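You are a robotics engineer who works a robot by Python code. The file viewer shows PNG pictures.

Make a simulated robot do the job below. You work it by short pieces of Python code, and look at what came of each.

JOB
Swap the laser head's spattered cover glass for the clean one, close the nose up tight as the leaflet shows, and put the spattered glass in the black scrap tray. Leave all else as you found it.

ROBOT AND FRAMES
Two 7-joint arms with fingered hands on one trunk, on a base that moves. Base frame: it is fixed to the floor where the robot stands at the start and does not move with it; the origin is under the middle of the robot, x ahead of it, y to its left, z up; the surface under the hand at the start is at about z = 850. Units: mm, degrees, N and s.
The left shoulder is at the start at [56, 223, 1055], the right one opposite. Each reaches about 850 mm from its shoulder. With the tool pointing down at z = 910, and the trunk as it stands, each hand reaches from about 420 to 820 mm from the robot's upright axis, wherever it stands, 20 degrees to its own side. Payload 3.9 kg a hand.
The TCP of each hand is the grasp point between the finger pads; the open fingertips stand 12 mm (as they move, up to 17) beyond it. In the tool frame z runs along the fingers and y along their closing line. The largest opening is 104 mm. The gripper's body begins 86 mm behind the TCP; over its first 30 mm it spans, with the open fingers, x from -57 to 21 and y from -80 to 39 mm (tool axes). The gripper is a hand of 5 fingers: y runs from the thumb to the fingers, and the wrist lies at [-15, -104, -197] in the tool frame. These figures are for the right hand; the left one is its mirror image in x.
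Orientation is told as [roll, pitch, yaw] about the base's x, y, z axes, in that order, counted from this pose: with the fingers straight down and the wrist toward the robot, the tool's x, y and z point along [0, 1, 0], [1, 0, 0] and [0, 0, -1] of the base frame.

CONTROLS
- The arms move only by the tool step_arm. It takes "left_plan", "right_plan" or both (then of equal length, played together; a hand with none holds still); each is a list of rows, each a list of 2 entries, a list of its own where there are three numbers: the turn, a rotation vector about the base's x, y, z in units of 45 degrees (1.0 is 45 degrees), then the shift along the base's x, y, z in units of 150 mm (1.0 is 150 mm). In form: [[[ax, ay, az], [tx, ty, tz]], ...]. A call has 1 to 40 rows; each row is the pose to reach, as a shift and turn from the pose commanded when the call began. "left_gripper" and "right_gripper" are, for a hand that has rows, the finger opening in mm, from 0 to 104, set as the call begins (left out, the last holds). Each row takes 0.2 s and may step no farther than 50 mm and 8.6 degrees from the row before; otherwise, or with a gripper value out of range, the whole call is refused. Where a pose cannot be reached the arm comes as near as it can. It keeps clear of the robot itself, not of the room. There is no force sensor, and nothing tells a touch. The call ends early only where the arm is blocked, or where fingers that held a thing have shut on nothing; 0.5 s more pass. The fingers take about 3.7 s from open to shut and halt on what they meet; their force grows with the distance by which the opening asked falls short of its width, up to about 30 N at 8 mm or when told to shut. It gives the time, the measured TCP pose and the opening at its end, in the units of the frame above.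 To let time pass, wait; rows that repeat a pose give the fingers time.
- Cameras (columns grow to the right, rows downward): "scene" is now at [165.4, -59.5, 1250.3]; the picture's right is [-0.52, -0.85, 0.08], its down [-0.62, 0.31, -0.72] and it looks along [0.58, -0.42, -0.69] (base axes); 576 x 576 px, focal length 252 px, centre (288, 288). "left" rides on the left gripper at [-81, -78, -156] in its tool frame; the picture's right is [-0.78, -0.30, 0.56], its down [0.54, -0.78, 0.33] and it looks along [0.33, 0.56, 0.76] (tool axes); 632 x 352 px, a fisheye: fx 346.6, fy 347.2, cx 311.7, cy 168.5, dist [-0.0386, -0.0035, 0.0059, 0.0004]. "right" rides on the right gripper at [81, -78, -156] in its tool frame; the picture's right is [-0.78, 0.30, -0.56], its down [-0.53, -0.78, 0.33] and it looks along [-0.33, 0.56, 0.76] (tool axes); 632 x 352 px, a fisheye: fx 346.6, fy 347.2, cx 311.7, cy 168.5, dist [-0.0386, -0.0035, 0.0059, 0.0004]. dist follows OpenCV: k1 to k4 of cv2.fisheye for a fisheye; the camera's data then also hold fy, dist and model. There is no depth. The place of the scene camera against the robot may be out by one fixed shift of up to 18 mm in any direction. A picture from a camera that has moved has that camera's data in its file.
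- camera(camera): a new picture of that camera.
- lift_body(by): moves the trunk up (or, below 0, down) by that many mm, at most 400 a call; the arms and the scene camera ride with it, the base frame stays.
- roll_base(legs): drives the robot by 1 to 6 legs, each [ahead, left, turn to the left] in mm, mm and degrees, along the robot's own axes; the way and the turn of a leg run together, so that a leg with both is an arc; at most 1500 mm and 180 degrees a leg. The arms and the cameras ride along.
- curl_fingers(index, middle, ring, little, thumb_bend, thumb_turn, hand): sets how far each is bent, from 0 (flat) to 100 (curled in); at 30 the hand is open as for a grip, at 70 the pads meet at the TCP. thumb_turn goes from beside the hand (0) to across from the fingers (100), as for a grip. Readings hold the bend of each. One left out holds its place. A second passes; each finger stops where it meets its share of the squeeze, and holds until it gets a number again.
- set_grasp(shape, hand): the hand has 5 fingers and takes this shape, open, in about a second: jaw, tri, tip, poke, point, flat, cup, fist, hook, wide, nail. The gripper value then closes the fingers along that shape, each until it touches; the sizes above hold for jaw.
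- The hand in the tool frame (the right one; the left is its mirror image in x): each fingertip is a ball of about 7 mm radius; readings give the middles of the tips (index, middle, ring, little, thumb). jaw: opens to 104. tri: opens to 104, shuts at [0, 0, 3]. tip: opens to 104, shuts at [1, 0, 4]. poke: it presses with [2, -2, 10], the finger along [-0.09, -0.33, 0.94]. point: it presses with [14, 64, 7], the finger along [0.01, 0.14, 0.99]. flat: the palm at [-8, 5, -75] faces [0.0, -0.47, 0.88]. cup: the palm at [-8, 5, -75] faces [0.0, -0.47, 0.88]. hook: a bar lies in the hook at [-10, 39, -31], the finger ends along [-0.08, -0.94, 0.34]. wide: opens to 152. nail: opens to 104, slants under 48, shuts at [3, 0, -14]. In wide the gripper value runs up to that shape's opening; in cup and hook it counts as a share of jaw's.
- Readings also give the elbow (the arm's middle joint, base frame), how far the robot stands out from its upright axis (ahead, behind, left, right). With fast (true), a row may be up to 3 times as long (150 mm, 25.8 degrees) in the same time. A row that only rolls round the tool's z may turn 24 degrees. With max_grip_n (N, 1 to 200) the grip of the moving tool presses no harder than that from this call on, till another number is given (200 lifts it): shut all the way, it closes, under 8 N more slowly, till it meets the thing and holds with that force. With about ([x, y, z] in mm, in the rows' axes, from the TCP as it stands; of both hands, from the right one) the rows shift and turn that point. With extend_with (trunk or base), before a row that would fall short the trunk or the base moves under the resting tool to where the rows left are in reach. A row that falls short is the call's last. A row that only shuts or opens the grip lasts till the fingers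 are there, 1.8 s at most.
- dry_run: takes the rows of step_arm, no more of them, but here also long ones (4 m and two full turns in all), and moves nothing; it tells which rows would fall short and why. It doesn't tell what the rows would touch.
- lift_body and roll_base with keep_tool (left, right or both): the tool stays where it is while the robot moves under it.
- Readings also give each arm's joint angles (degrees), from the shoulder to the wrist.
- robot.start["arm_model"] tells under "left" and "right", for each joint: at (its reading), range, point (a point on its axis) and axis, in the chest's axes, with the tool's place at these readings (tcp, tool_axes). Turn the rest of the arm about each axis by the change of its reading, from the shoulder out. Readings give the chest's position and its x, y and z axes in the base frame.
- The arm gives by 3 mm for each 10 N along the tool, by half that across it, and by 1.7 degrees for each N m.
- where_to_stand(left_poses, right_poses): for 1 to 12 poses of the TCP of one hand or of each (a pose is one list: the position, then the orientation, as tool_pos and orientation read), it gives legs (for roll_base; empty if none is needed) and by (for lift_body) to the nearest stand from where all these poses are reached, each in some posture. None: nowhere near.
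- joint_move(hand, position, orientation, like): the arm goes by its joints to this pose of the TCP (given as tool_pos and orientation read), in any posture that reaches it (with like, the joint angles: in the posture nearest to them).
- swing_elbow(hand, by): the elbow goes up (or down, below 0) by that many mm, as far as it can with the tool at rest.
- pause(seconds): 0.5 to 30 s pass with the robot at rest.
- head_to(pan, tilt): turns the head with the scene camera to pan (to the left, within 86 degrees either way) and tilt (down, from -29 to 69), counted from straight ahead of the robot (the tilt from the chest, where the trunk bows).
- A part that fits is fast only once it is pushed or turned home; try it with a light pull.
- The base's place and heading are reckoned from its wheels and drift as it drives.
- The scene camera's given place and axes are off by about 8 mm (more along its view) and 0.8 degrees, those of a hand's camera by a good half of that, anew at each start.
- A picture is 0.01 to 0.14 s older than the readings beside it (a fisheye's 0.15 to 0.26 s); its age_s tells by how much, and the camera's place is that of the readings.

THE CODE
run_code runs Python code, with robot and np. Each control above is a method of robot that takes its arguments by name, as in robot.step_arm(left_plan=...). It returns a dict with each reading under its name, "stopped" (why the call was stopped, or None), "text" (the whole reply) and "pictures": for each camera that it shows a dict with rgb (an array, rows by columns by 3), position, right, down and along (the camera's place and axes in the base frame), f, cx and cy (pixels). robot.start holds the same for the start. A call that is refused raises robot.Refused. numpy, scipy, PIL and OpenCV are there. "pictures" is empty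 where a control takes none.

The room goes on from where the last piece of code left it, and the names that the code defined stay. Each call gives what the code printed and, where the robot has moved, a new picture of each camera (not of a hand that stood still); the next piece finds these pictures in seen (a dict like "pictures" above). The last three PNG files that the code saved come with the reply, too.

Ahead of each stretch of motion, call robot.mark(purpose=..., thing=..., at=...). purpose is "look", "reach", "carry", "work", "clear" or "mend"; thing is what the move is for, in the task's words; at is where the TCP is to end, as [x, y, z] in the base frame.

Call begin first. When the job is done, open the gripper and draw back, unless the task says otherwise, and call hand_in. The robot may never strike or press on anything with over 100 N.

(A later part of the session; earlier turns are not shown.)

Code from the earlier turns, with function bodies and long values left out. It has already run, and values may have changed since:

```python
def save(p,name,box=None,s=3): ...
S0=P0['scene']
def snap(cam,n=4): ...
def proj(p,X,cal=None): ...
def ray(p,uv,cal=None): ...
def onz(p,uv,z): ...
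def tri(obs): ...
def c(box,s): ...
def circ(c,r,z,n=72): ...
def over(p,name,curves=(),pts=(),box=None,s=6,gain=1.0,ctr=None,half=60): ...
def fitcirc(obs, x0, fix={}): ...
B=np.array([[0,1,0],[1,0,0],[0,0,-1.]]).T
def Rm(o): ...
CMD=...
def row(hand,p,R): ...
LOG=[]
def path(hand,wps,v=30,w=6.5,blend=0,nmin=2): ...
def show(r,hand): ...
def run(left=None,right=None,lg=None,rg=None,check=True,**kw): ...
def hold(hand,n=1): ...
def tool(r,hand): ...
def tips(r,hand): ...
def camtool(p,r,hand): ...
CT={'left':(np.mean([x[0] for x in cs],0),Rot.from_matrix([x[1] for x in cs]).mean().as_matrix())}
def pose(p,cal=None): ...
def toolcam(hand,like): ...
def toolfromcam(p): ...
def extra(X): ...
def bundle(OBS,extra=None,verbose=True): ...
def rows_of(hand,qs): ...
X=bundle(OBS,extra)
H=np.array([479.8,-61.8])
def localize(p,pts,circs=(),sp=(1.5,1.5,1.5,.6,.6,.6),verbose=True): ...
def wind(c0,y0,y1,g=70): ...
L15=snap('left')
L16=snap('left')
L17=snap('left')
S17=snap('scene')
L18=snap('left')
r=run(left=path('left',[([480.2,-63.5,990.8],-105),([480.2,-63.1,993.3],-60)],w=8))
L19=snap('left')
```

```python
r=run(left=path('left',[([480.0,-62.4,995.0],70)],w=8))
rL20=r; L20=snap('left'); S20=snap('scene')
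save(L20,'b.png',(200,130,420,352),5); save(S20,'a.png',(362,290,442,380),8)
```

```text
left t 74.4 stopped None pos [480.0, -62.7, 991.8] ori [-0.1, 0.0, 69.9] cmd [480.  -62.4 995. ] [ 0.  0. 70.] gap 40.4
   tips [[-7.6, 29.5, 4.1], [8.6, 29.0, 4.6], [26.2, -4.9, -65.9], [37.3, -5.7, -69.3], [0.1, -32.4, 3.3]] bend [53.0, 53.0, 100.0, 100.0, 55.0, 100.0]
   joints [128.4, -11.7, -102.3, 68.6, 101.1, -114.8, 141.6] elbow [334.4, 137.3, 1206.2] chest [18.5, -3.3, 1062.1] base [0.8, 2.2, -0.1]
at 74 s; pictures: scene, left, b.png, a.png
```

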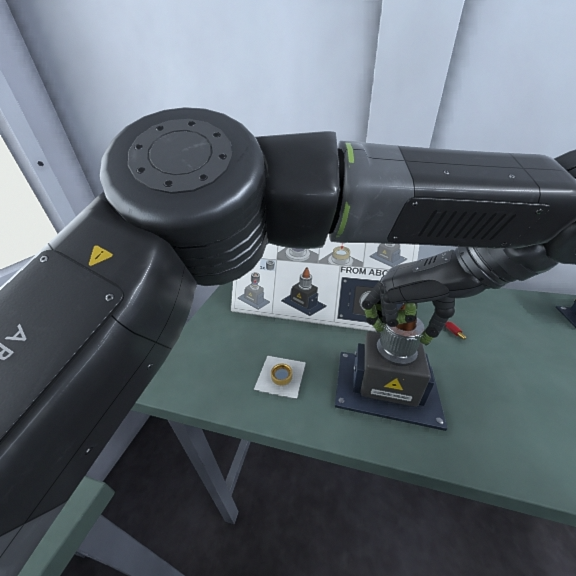

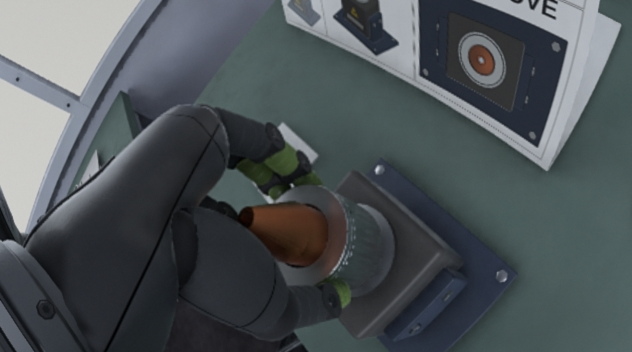

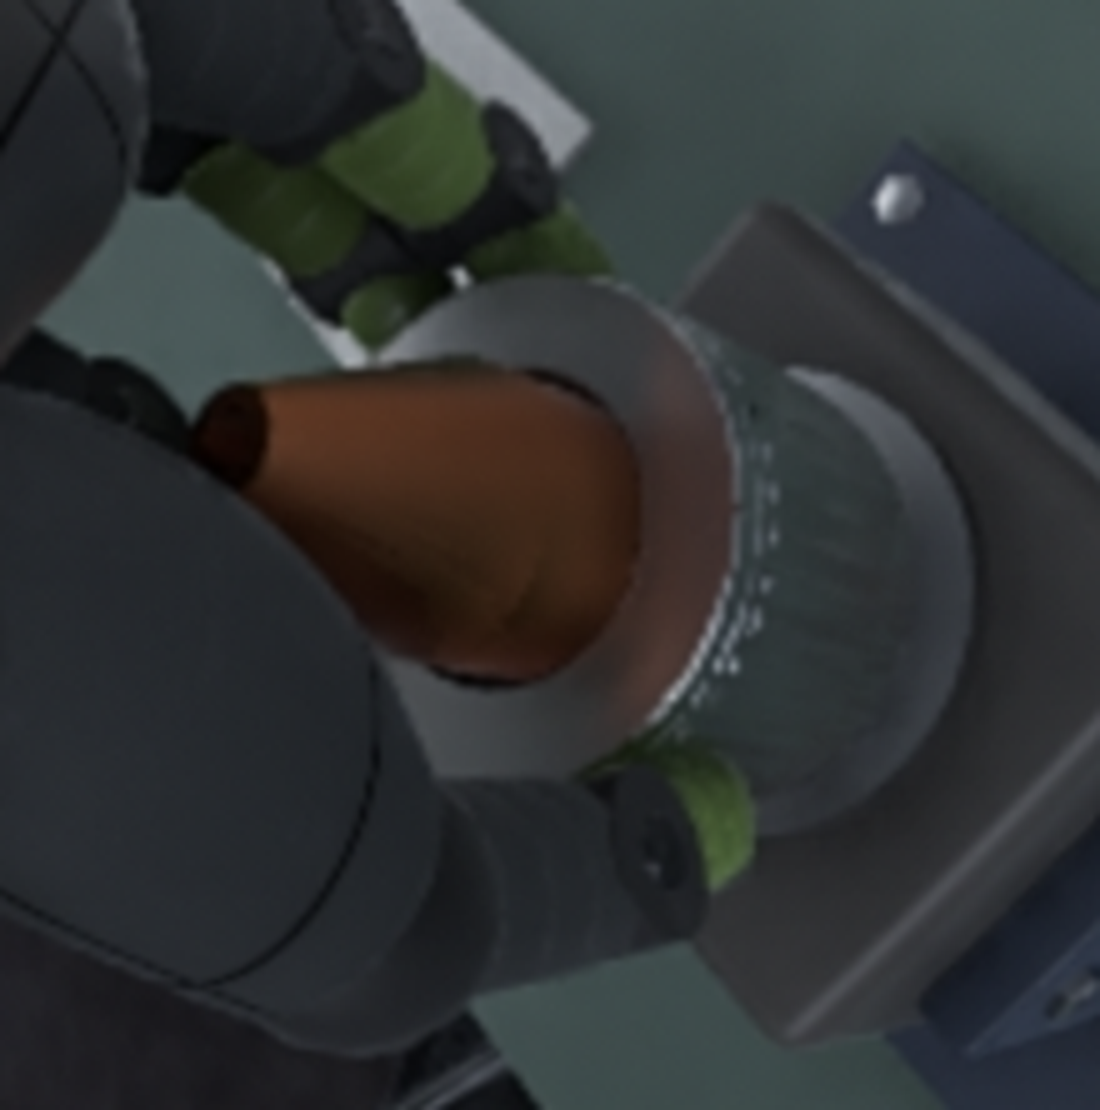

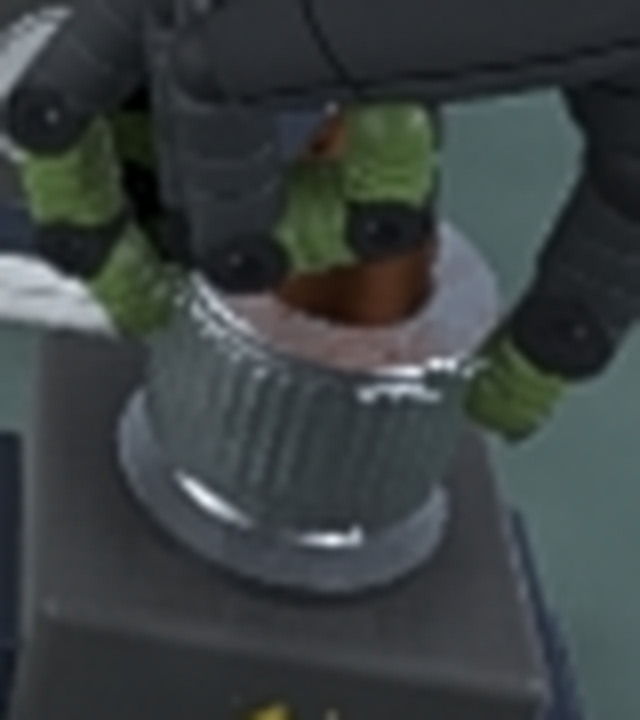

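```python
r=wind([480.2,-63.0,990.5],70,-145)
r=run(left=[np.r_[480.0,-63.7,989.7,0,0,-145]]*3,lg=35)
rL21=r; L21=snap('left')
r=run(left=path('left',[([480.2,-63.3,991.8],-105),([480.2,-62.9,994.5],-70)],w=8))
rL22=r; L22=snap('left')
save(L21,'a.png',(200,130,420,352),5);save(L22,'b.png',(200,130,420,352),5)
```

```text
left t 79.4 stopped None pos [480.6, -61.3, 991.0] ori [-0.1, -0.4, -145.0] cmd [480.2 -63.  990.5] [   0.    0. -145.] gap 68.8
   tips [[-8.6, 42.7, 4.2], [9.1, 42.0, 4.1], [24.6, -6.8, -56.3], [35.6, -8.0, -61.6], [0.2, -42.6, 2.1]] bend [43.0, 43.0, 95.0, 96.0, 45.0, 99.0]
   joints [106.0, 0.2, -72.7, 52.4, 123.6, -105.5, -81.0] elbow [382.3, 205.5, 1100.8] chest [18.0, -2.1, 1060.4] base [0.8, 2.2, -0.1]
left t 80.4 stopped None pos [481.1, -61.7, 990.7] ori [0.0, -0.2, -144.8] cmd [480.  -63.7 989.7] [   0.    0. -145.] gap 45.4
   tips [[-8.4, 31.0, 4.4], [9.1, 31.6, 4.6], [25.1, -6.8, -59.1], [36.0, -8.0, -65.0], [-1.7, -30.1, 2.9]] bend [52.0, 52.0, 97.0, 98.0, 55.0, 100.0]
   joints [105.9, 0.2, -72.8, 52.4, 123.4, -105.4, -81.0] elbow [382.3, 205.5, 1100.8] chest [18.5, -1.7, 1060.3] base [0.8, 2.2, -0.1]
left t 83.4 stopped None pos [480.6, -62.1, 994.7] ori [-0.3, 0.3, -70.0] cmd [480.2 -62.9 994.5] [  0.   0. -70.] gap 41.5
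   tips [[-7.9, 29.7, 5.2], [9.1, 31.6, 4.6], [25.0, -4.6, -65.8], [36.7, -5.2, -69.6], [-1.7, -30.1, 2.9]] bend [52.0, 52.0, 100.0, 100.0, 55.0, 100.0]
   joints [113.5, 21.3, -84.1, 93.5, 101.7, -63.3, 4.6] elbow [357.6, 322.1, 1138.5] chest [18.5, -2.4, 1062.4] base [0.8, 2.2, -0.1]
at 83 s; pictures: scene, left, a.png, b.png
```

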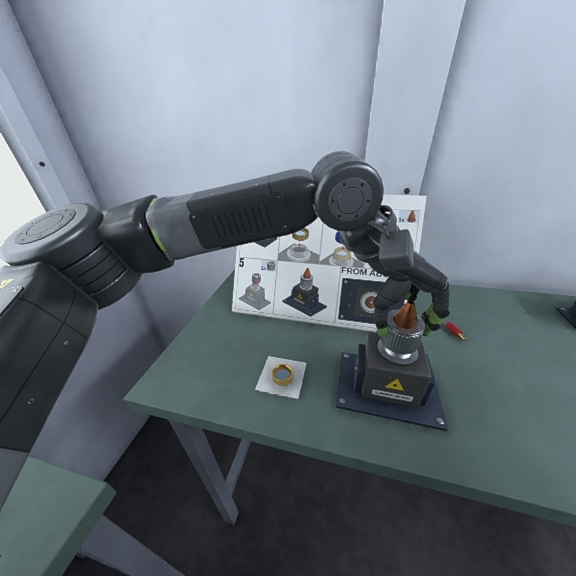

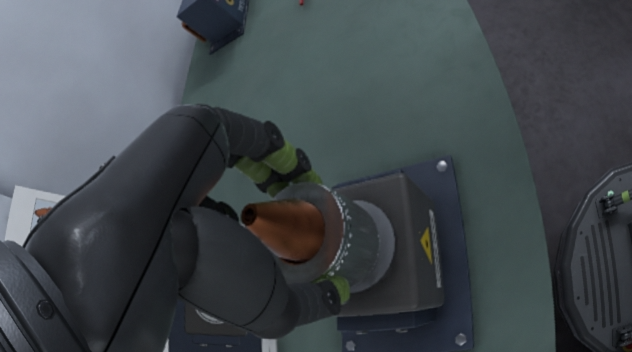

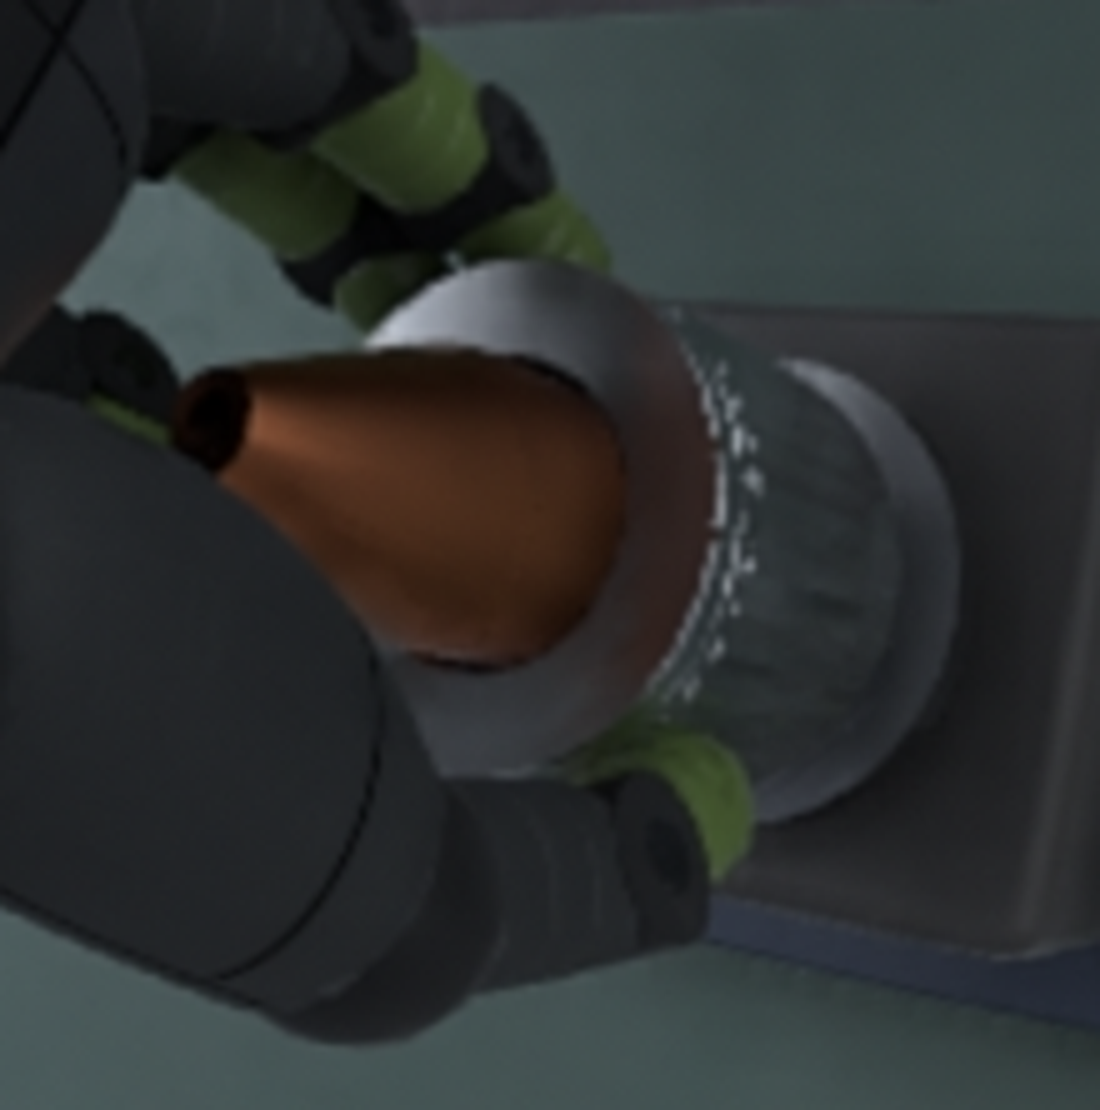

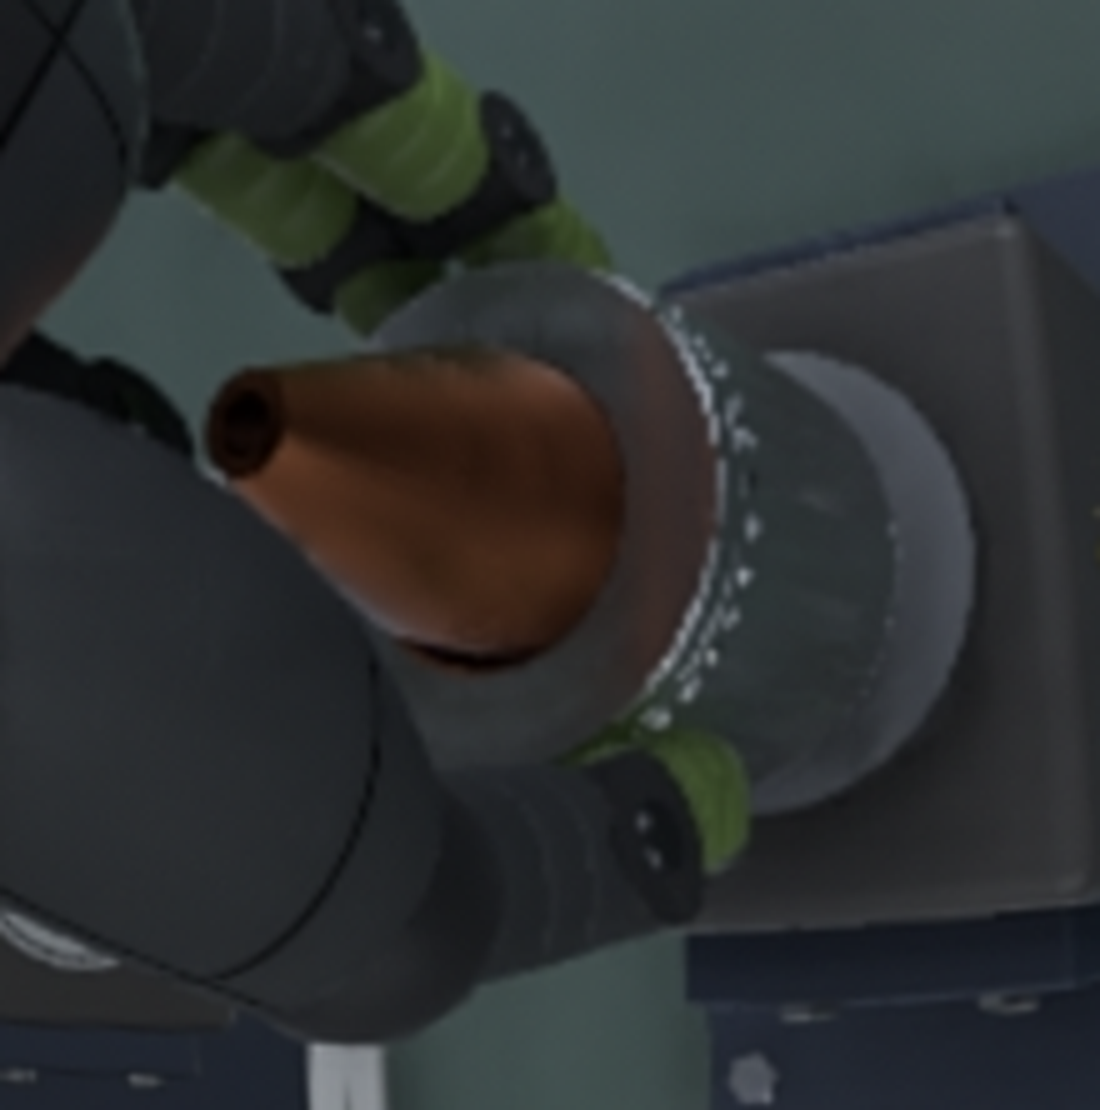

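```python
robot.mark(purpose="carry",thing="nose nut (lift off the head)",at=[480.2,-63.3,1092])
r=run(left=path('left',[([480.2,-63.3,1022],-70)],v=5))
rL23=r; L23=snap('left'); S23=snap('scene')
over(L23,'a.png',[circ(H,30,951)],pts=list(X.values()),box=(200,130,480,352),s=5); over(S23,'b.png',[circ(H,30,951)],pts=[X['tip']],box=(362,280,452,380),s=10)
```

```text
left t 85.4 stopped None pos [479.6, -61.8, 1022.7] ori [-0.2, 0.3, -70.1] cmd [ 480.2  -63.3 1022. ] [  0.   0. -70.] gap 41.5
   tips [[-7.9, 29.7, 5.2], [9.1, 31.6, 4.6], [25.0, -4.6, -65.8], [36.7, -5.2, -69.6], [0.0, -30.0, 3.3]] bend [52.0, 52.0, 100.0, 100.0, 55.0, 100.0]
   joints [115.5, 20.3, -81.9, 90.9, 103.9, -66.4, 3.7] elbow [357.6, 319.2, 1147.4] chest [18.6, -2.5, 1062.4] base [0.8, 2.2, -0.1]
a.png box (200, 130, 480, 352) s 5
b.png box (362, 280, 452, 380) s 10
at 85 s; pictures: scene, left, a.png, b.png
```

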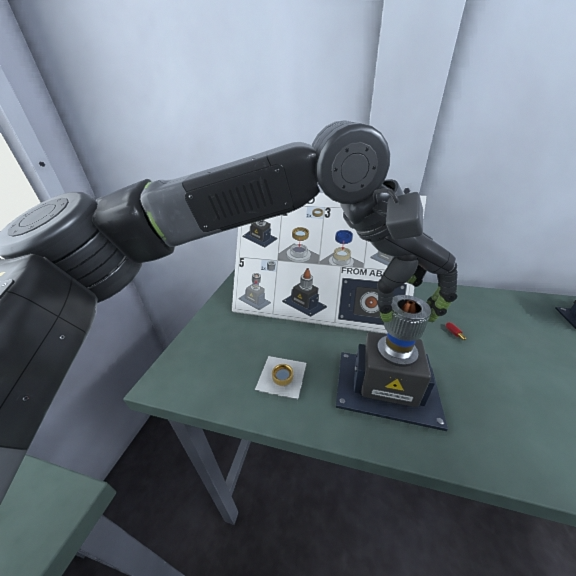

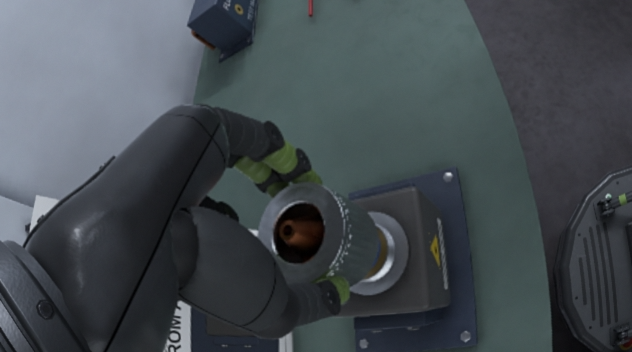

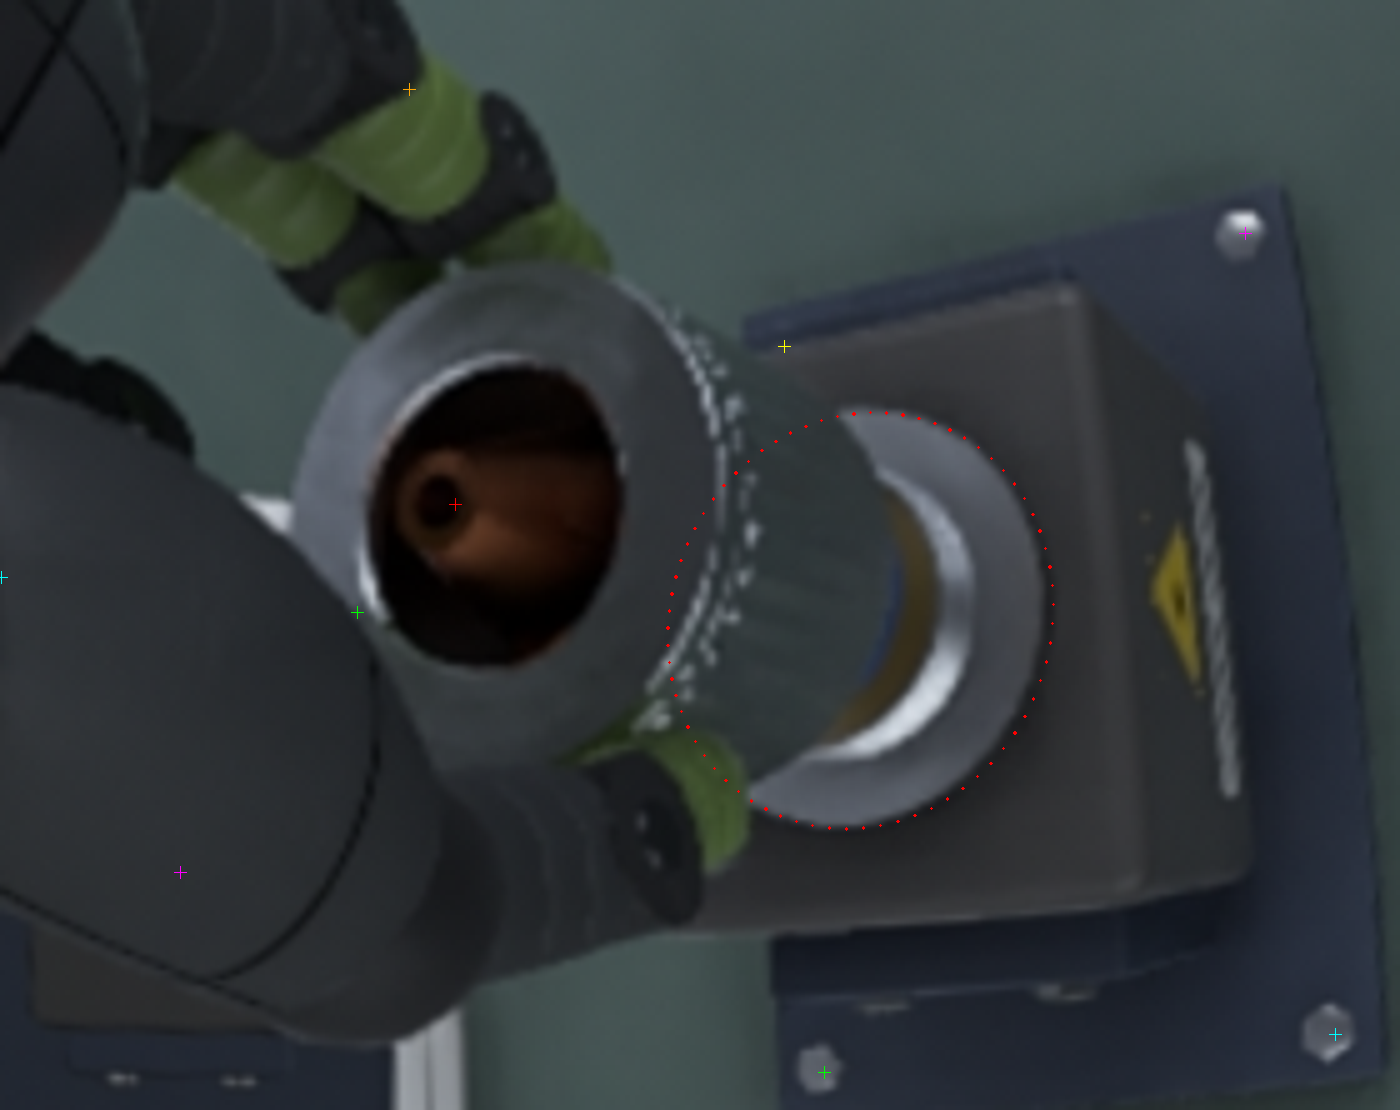

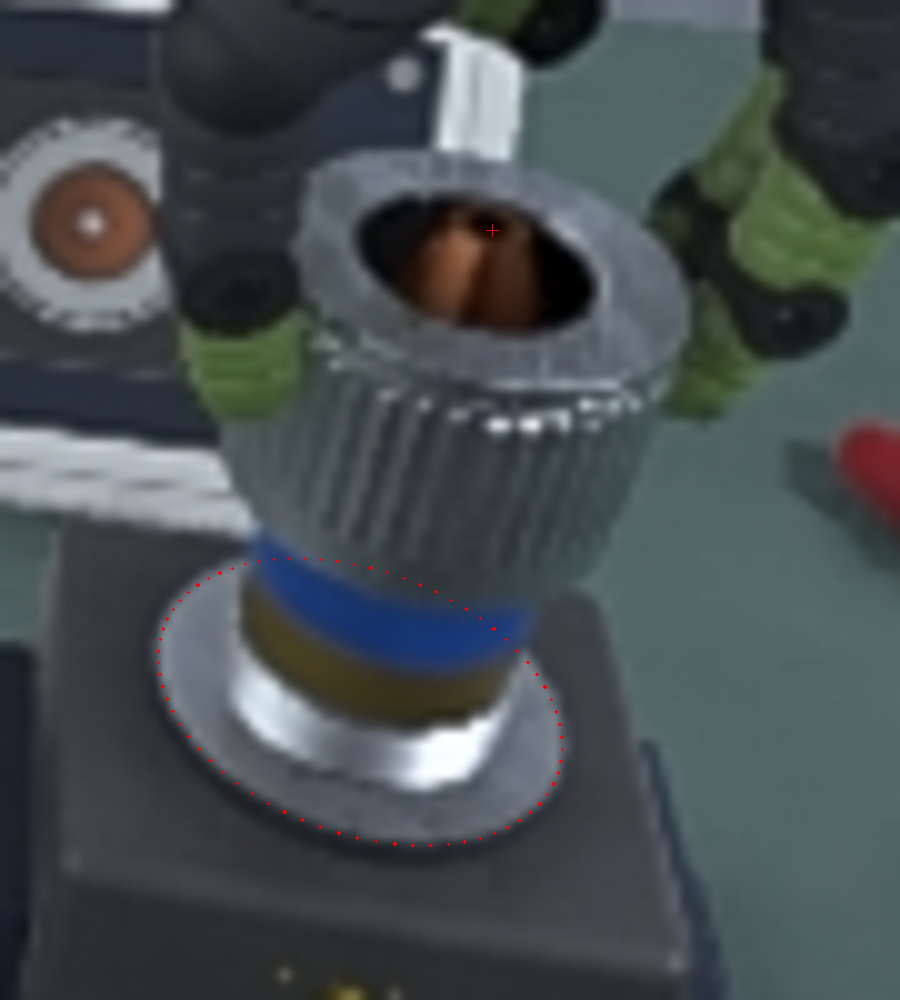

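```python
def fakecam(hand,like,pos,e):
    o,Rr=CT[hand]; R=Rm(e).as_matrix()@B; Rc=R@Rr
    p={k:v for k,v in like.items() if k not in('d','_R')}
    p.update(position=np.array(pos)+R@o,right=Rc[:,0],down=Rc[:,1],along=Rc[:,2]); return p
for pos in [(575,230,1000),(575,230,1060),(560,250,1040),(575,220,1090)]:
    for y in [-70,-90,-100,-110,-120,-130]:
        p=fakecam('left',L23,pos,[0,0,y])
        print(pos,y,p['position'].round(),proj(p,[[*H,965],[*H,1040],[455,125,870]]).round().tolist(),round(np.linalg.norm(p['position']-[*H,975])))
```

```text
(575, 230, 1000) -70 [ 473.  275. 1155.] [[404.0, -69.0], [369.0, -125.0], [508.0, 116.0]] 382
(575, 230, 1000) -90 [ 494.  307. 1155.] [[317.0, -36.0], [277.0, -81.0], [456.0, 97.0]] 410
(575, 230, 1000) -100 [ 509.  320. 1155.] [[279.0, -12.0], [237.0, -53.0], [429.0, 95.0]] 423
(575, 230, 1000) -110 [ 526.  330. 1155.] [[245.0, 16.0], [201.0, -21.0], [403.0, 98.0]] 433
(575, 230, 1000) -120 [ 544.  337. 1155.] [[215.0, 47.0], [170.0, 14.0], [378.0, 105.0]] 442
(575, 230, 1000) -130 [ 563.  341. 1155.] [[189.0, 80.0], [142.0, 51.0], [354.0, 115.0]] 449
(575, 230, 1060) -70 [ 473.  275. 1215.] [[425.0, -29.0], [398.0, -79.0], [512.0, 143.0]] 413
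(575, 230, 1060) -90 [ 494.  307. 1215.] [[344.0, -3.0], [310.0, -45.0], [467.0, 125.0]] 440
(575, 230, 1060) -100 [ 509.  320. 1215.] [[308.0, 18.0], [271.0, -20.0], [444.0, 122.0]] 452
(575, 230, 1060) -110 [ 526.  330. 1215.] [[276.0, 42.0], [237.0, 9.0], [421.0, 124.0]] 461
(575, 230, 1060) -120 [ 544.  337. 1215.] [[247.0, 70.0], [206.0, 40.0], [399.0, 129.0]] 470
(575, 230, 1060) -130 [ 563.  341. 1215.] [[222.0, 101.0], [180.0, 75.0], [378.0, 138.0]] 476
(560, 250, 1040) -70 [ 458.  295. 1195.] [[403.0, -46.0], [372.0, -95.0], [492.0, 121.0]] 419
(560, 250, 1040) -90 [ 479.  327. 1195.] [[320.0, -13.0], [284.0, -53.0], [443.0, 111.0]] 447
(560, 250, 1040) -100 [ 494.  340. 1195.] [[284.0, 11.0], [246.0, -25.0], [418.0, 113.0]] 458
(560, 250, 1040) -110 [ 511.  350. 1195.] [[252.0, 39.0], [212.0, 6.0], [395.0, 118.0]] 468
(560, 250, 1040) -120 [ 529.  357. 1195.] [[224.0, 70.0], [182.0, 41.0], [372.0, 127.0]] 475
(560, 250, 1040) -130 [ 548.  361. 1195.] [[199.0, 103.0], [156.0, 78.0], [352.0, 139.0]] 481
(575, 220, 1090) -70 [ 473.  265. 1245.] [[436.0, -6.0], [412.0, -54.0], [516.0, 162.0]] 424
(575, 220, 1090) -90 [ 494.  297. 1245.] [[359.0, 16.0], [327.0, -24.0], [476.0, 143.0]] 449
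(575, 220, 1090) -100 [ 509.  310. 1245.] [[325.0, 34.0], [290.0, -2.0], [455.0, 139.0]] 460
(575, 220, 1090) -110 [ 526.  320. 1245.] [[293.0, 57.0], [257.0, 24.0], [434.0, 139.0]] 470
(575, 220, 1090) -120 [ 544.  327. 1245.] [[266.0, 83.0], [227.0, 54.0], [414.0, 143.0]] 477
(575, 220, 1090) -130 [ 563.  331. 1245.] [[242.0, 112.0], [201.0, 86.0], [394.0, 149.0]] 483
at 85 s; pictures: none, as the robot has not moved
```

```python
robot.mark(purpose="carry",thing="nose nut (hold it aside)",at=[560,240,1092])
q=path('left',[([480.2,-63.3,1095],-70),([560,240,1092],-110)],v=26,blend=14)
print(np.array(q)[:9])
r=run(left=q)
rL24=r; L24=snap('left'); S24=snap('scene'); R24=snap('right')
over(L24,'a.png',pts=list(X.values()),box=(200,0,380,170),s=7); over(S24,'b.png',[circ(H,30,951)],pts=[X['tip']],box=(362,290,442,375),s=12)
over(R24,'c.png',[circ(H,30,951)],pts=[X['tip']],box=(0,70,90,170),s=10)
```

```text
[[ 480.2   -63.3  1030.59    0.      0.    -70.  ]
 [ 480.2   -63.3  1047.78    0.      0.    -70.  ]
 [ 480.2   -63.3  1073.55    0.      0.    -70.  ]
 [ 481.81  -57.19 1092.95    0.      0.    -70.81]
 [ 487.86  -34.19 1094.71    0.      0.    -73.84]
 [ 494.42   -9.26 1094.47    0.      0.    -77.13]
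 [ 500.98   15.66 1094.22    0.      0.    -80.41]
 [ 507.53   40.59 1093.97    0.      0.    -83.7 ]
 [ 514.09   65.52 1093.73    0.      0.    -86.99]]
left t 90.0 stopped None pos [559.4, 241.6, 1092.3] ori [-0.1, 0.3, -109.7] cmd [ 560.  240. 1092.] [   0.    0. -110.] gap 41.7
   tips [[-8.9, 30.0, 4.3], [7.9, 31.4, 4.1], [25.0, -4.6, -65.8], [36.7, -5.2, -69.6], [0.0, -30.0, 3.3]] bend [52.0, 52.0, 100.0, 100.0, 55.0, 100.0]
   joints [122.1, 28.5, -88.1, 37.5, 132.6, -114.5, -82.9] elbow [327.4, 361.2, 1168.4] chest [19.5, 0.4, 1061.6] base [0.8, 2.2, -0.1]
a.png box (200, 0, 380, 170) s 7
b.png box (362, 290, 442, 375) s 12
c.png box (0, 70, 90, 170) s 10
at 90 s; pictures: scene, left, a.png, b.png, c.png
```

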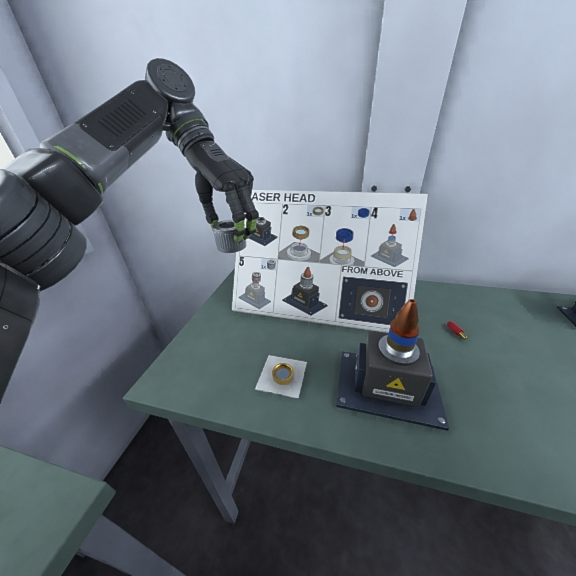

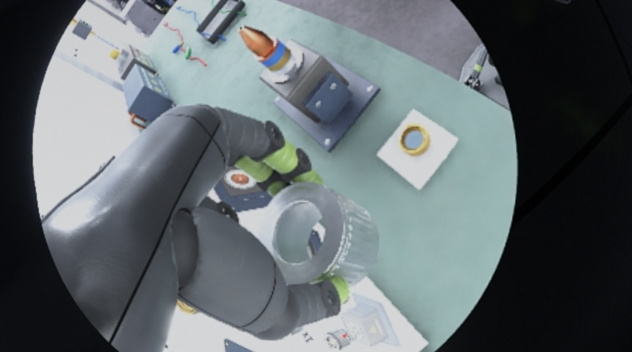

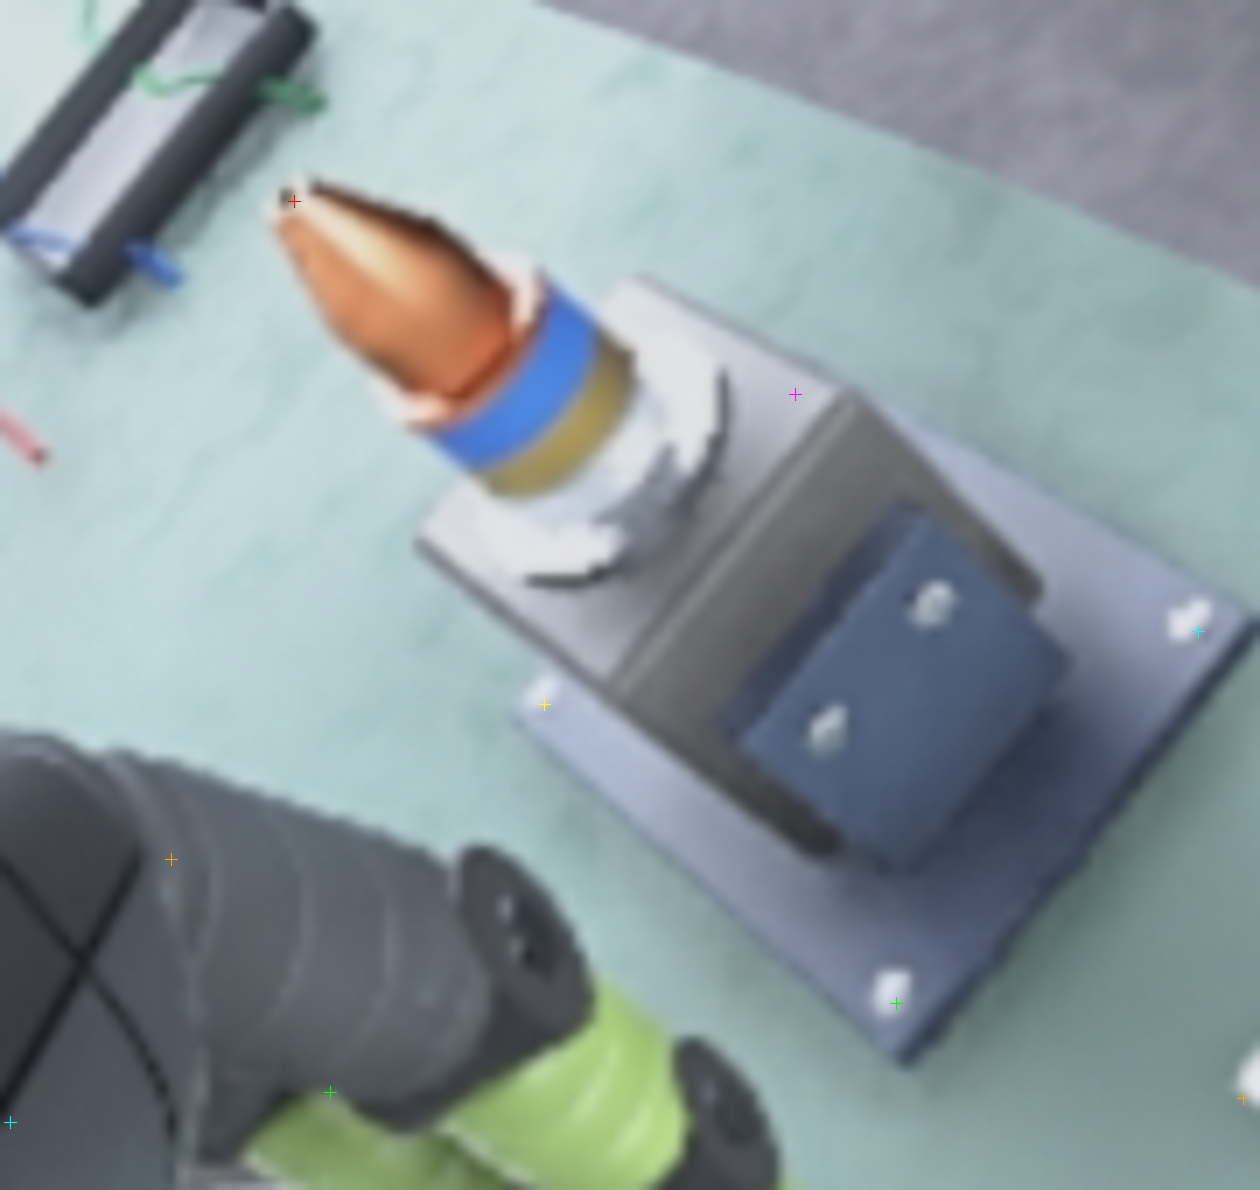

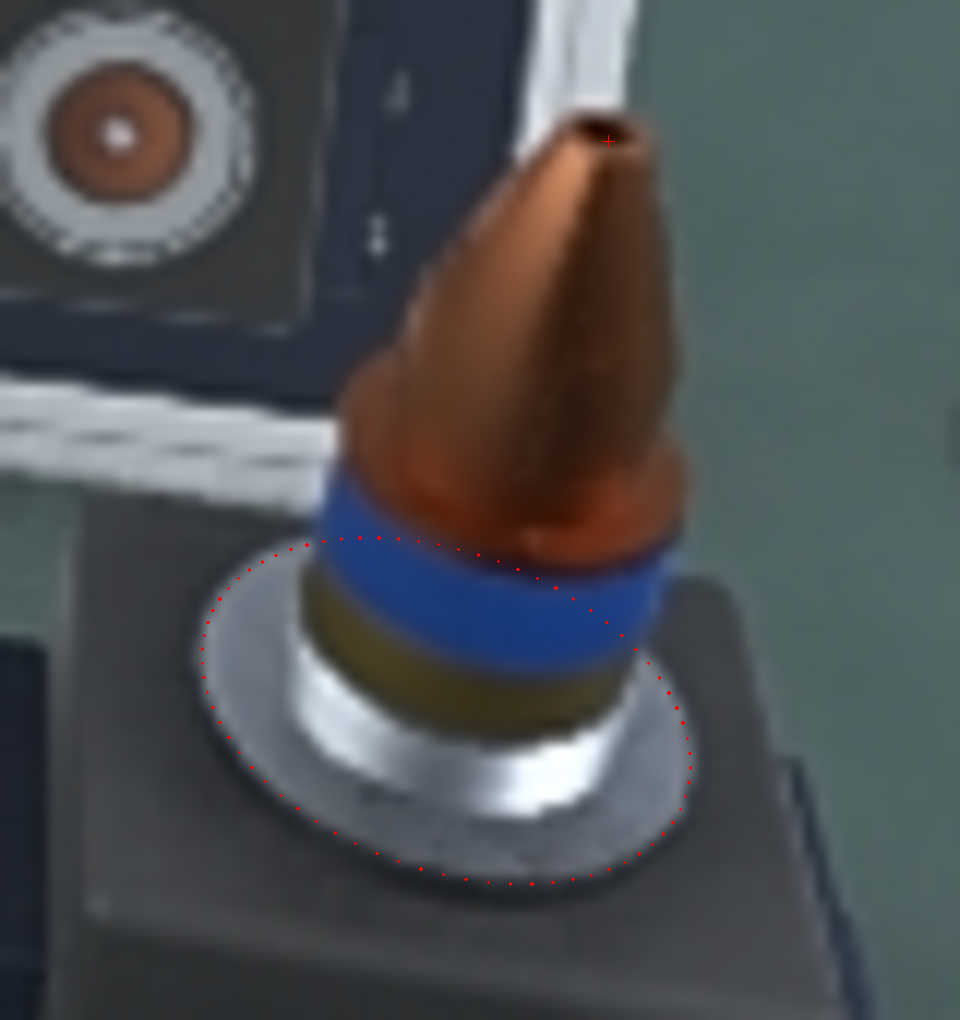

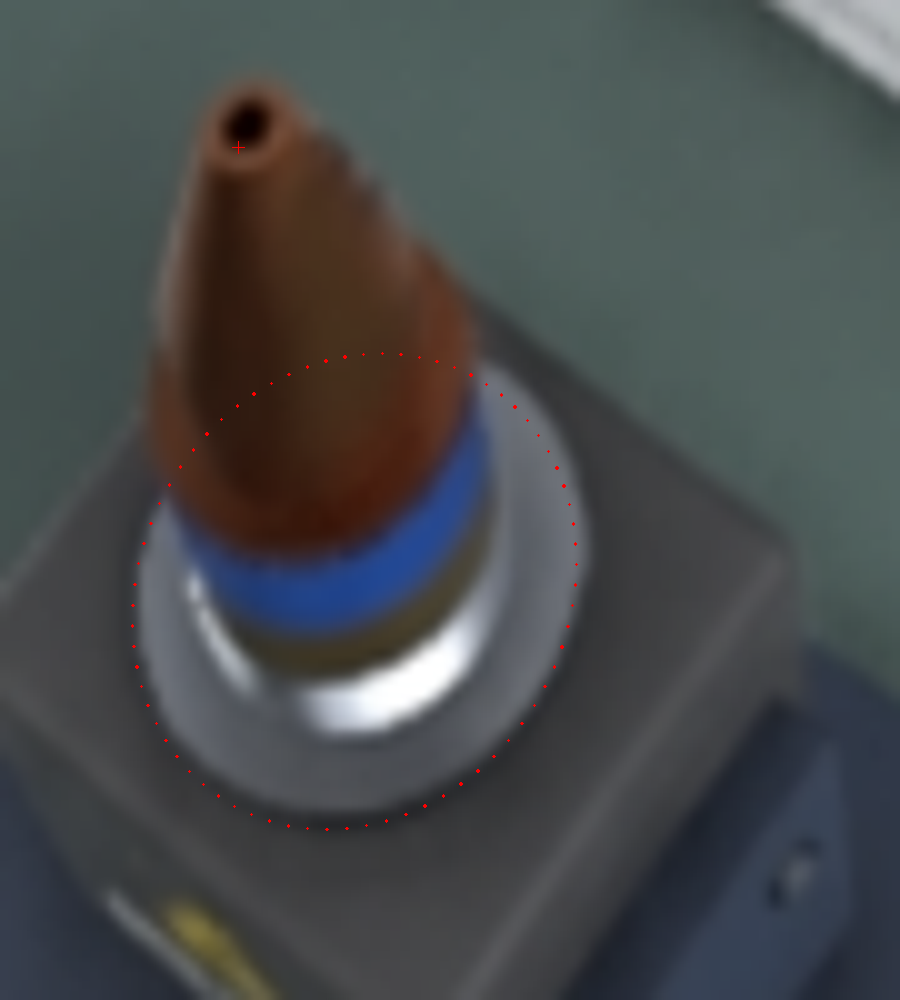

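```python
sb=c((362,290),12); rc=c((0,70),10); la=c((200,0),7)
localize(S24,[(X['tip'],sb(604,129))],[((*H,951,30),[sb(193,660),sb(697,760),sb(510,886),sb(300,812),sb(640,845),sb(250,560)])],sp=(1,1,1,.15,.15,.15))
localize(L24,[(X['tip'],la(291,197)),(X['scrFL'],la(891,992)),(X['scrNL'],la(1189,619))],sp=(1,1,1,.3,.3,.3))
fx={0:H[0],1:H[1]}
for n,pts in dict(barrel_bot=[sb(500,818),sb(400,795),sb(580,795)],glass_bot=[sb(490,742),sb(400,722),sb(580,728),sb(320,660)],blue_bot=[sb(520,673),sb(420,652),sb(610,655),sb(340,595)],blue_top=[sb(560,578),sb(440,555),sb(640,562),sb(370,510)],fl_top=[sb(340,420),sb(690,490),sb(365,365),sb(560,563)]).items():
    print(n,fitcirc([(S24,pts)],[0,0,970,20],{**fx,3:20}),fitcirc([(S24,pts)],[0,0,970,20],fx))
for n,pts in dict(glass_bot=[la(590,455),la(530,495),la(630,400)],blue_bot=[la(550,420),la(490,465),la(593,360)],blue_top=[la(505,385),la(445,428),la(548,315)]).items():
    print(n,fitcirc([(L24,pts)],[0,0,970,20],{**fx,3:20}))
def sil(p,uv,C=None):
    C=H if C is None else C
    o,d=ray(p,uv); t=((C-o[:2])@d[:2])/(d[:2]@d[:2]); q=o+t*d; return round(float(np.cross(np.r_[d[:2]/np.linalg.norm(d[:2]),0],np.r_[q[:2]-C,0])[2]),1),round(float(q[2]),1)
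print([sil(S24,sb(*u)) for u in [(405,330),(430,270),(500,180),(560,125),(680,360),(675,320),(665,220),(652,140),(665,425),(325,500),(672,580),(302,600),(640,675),(292,680),(620,735)]])
tr=[tri([(S0,c((280,140),6)(*u)),(L24,la(*v))]) for u,v in [((415,643),(65,285))]]
print(tr)
t0=c((280,140),6)
print([onz(S0,t0(*u),tr[0][0][2]) for u in [(415,643),(595,588),(828,745),(640,828)]])
print([onz(S0,t0(*u),858) for u in [(480,690),(590,625),(610,797),(660,770),(690,735),(725,722)]])
```

```text
d [ 1.28  0.55  1.93 -0.01  0.02  0.05] res [ 0.2  1.4  1.8  3.7  2.2  0.4 -1.4  1.4]
d [-0.04  0.41 -1.09 -0.21  0.12  0.18] res [-1.  -0.8  0.1  0.2  1.   0.7]
barrel_bot (array([479.8 , -61.8 , 951.31,  20.  ]), array([ 0.3, -0.5,  0.7])) (array([479.8 , -61.8 , 953.11,  21.49]), array([ 0.4, -0.3, -0.1]))
glass_bot (array([479.8 , -61.8 , 964.25,  20.  ]), array([-0.4,  0.5, -0.6,  0.2])) (array([479.8 , -61.8 , 963.04,  18.98]), array([-0.5,  0.3, -0.2,  0.4]))
blue_bot (array([479.8, -61.8, 976.5,  20. ]), array([-0.4,  0.4, -0.6,  0.4])) (array([479.8 , -61.8 , 975.41,  19.05]), array([-0.5,  0.2, -0.2,  0.5]))
blue_top (array([479.8 , -61.8 , 964.48,  20.  ]), array([-2.3, -7.4,  9.2,  1.5])) (array([479.8 , -61.8 , 933.74,  53.51]), array([-2.3, -6.6,  8.8,  0.2]))
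fl_top (array([479.8 , -61.8 , 995.48,  20.  ]), array([ 0.1, -0.2,  0.1, -0. ])) (array([479.8 , -61.8 , 995.49,  20.01]), array([ 0.1, -0.2,  0.1, -0. ]))
glass_bot (array([479.8 , -61.8 , 965.89,  20.  ]), array([-0.6, -0.1,  0.8]))
blue_bot (array([479.8 , -61.8 , 978.27,  20.  ]), array([-1. ,  0.6,  0.8]))
blue_top (array([479.8 , -61.8 , 970.18,  20.  ]), array([-7. ,  5.2,  3.5]))
[(15.2, 1008.5), (14.3, 1018.4), (9.6, 1033.6), (5.1, 1043.1), (-14.1, 1015.9), (-12.3, 1021.2), (-8.1, 1034.3), (-4.4, 1044.3), (-14.8, 1006.0), (19.1, 978.6), (-20.9, 983.9), (18.7, 960.7), (-21.1, 967.5), (17.4, 946.1), (-21.3, 956.7)]
[(array([ 525.37, -507.03,  873.05]), [array([-0.4,  1.5]), array([-1.4, -0.4])])]
[array([ 530.31, -512.79,  873.05]), array([ 529.03, -627.72,  873.05]), array([ 395.43, -629.86,  873.05]), array([ 394.02, -509.61,  873.05])]
[array([ 504.51, -534.25,  858.  ]), array([ 521.26, -623.39,  858.  ]), array([ 423.66, -532.07,  858.  ]), array([ 426.87, -566.76,  858.  ]), array([ 438.32, -599.47,  858.  ]), array([ 437.9 , -622.68,  858.  ])]
at 90 s; pictures: none, as the robot has not moved
```

```python
rr=LOG[-1]; print(rr['right_tool_pos'],rr['right_orientation'])
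NZ=np.array([470,-345.]); BL=np.array([470,-245.]); TR=np.array([470,-570.]); GL=np.array([455,125.3])
for yh,ys,yt,yg in [(40,15,-15,55),(45,25,0,60),(30,10,-20,45)]:
    W=[([*H,1066],yh),([*H,1010],yh),([*H,1035],yh),([*NZ,1035],ys),([*NZ,875],ys),([*NZ,1020],ys),([*H,1020],yh),([*H,988],yh),([*H,1010],yh),([*BL,1010],ys+10),([*BL,867],ys+10),([*BL,1000],ys+10),([*H,1000],yh),([*H,975],yh),([*H,1000],yh),([*TR,960],yt),([*TR,872],yt),([*TR,960],yt),([*H,1010],yh),([*GL,1000],yg),([*GL,866],yg),([*GL,1000],yg),([*H,1000],yh)]
    for n in (len(W),):
        try: print(yh,robot.dry_run(right_plan=[row('right',p,Rm([0,0,y])) for p,y in W[:n]])['text'].split('\n')[0])
        except robot.Refused as e: print(e)
```

```text
[456.1, -315.0, 1174.2] [0.1, 0.1, -0.1]
40 every row is in reach
45 right hand would fall short: row 16, 17, 18, 19 (row 16: joint 7 at its end (1 is at the shoulder); short by 118.0 mm and 9.0 degrees; another posture of the arm reaches the last pose; with extend_with the robot looks for a place from which the rows are in reach)
30 every row is in reach
at 90 s; pictures: scene
```

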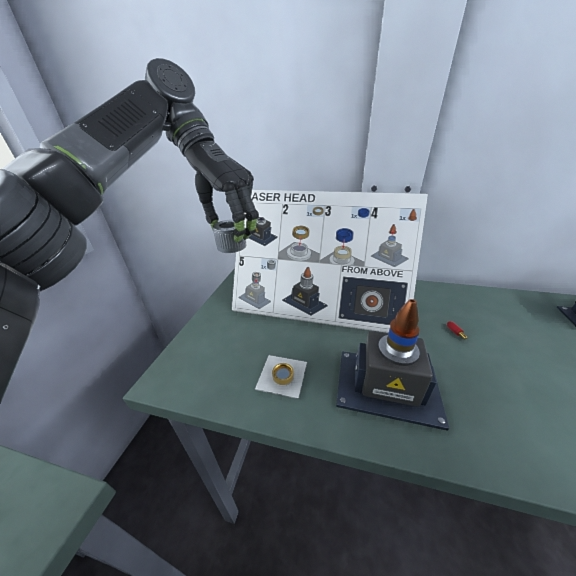

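```python
CMD['right']=(np.array([455.8,-315.2,1174.6]),Rm([0,0,0]))
robot.mark(purpose="reach",thing="copper nozzle",at=[*H,1010])
r=robot.set_grasp(shape='tri',hand='right')
YH=35
r=run(right=path('right',[([H[0]-1,H[1]-15,1085],YH),([*H,1062],YH)],v=28,blend=14),rg=56)
rR1=r; R25=snap('right'); S25=snap('scene'); L25=snap('left')
over(R25,'a.png',[circ(H,30,951),circ(H,20,995.5)],pts=list(X.values())+list(tips(r,'right')),s=2.5)
save(R25,'b.png',(100,100,380,352),5)
```

```text
right t 94.8 stopped None pos [479.1, -59.9, 1062.6] ori [0.0, 0.3, 34.9] cmd [ 479.8  -61.8 1062. ] [ 0.  0. 35.] gap 54.6
   tips [[9.0, 34.4, 3.7], [-8.9, 34.0, 4.3], [-24.9, -7.0, -55.0], [-36.5, -9.4, -61.4], [-0.7, -35.4, 2.8]] bend [48.0, 49.0, 95.0, 96.0, 50.0, 100.0]
   joints [112.5, 34.6, -67.0, 106.3, -93.9, 87.2, -141.3] elbow [324.7, -395.6, 1124.0] chest [19.2, 0.4, 1061.1] base [0.8, 2.2, -0.1]
a.png box (0, 0, 632, 352) s 2.5
at 95 s; pictures: scene, right, a.png, b.png
```

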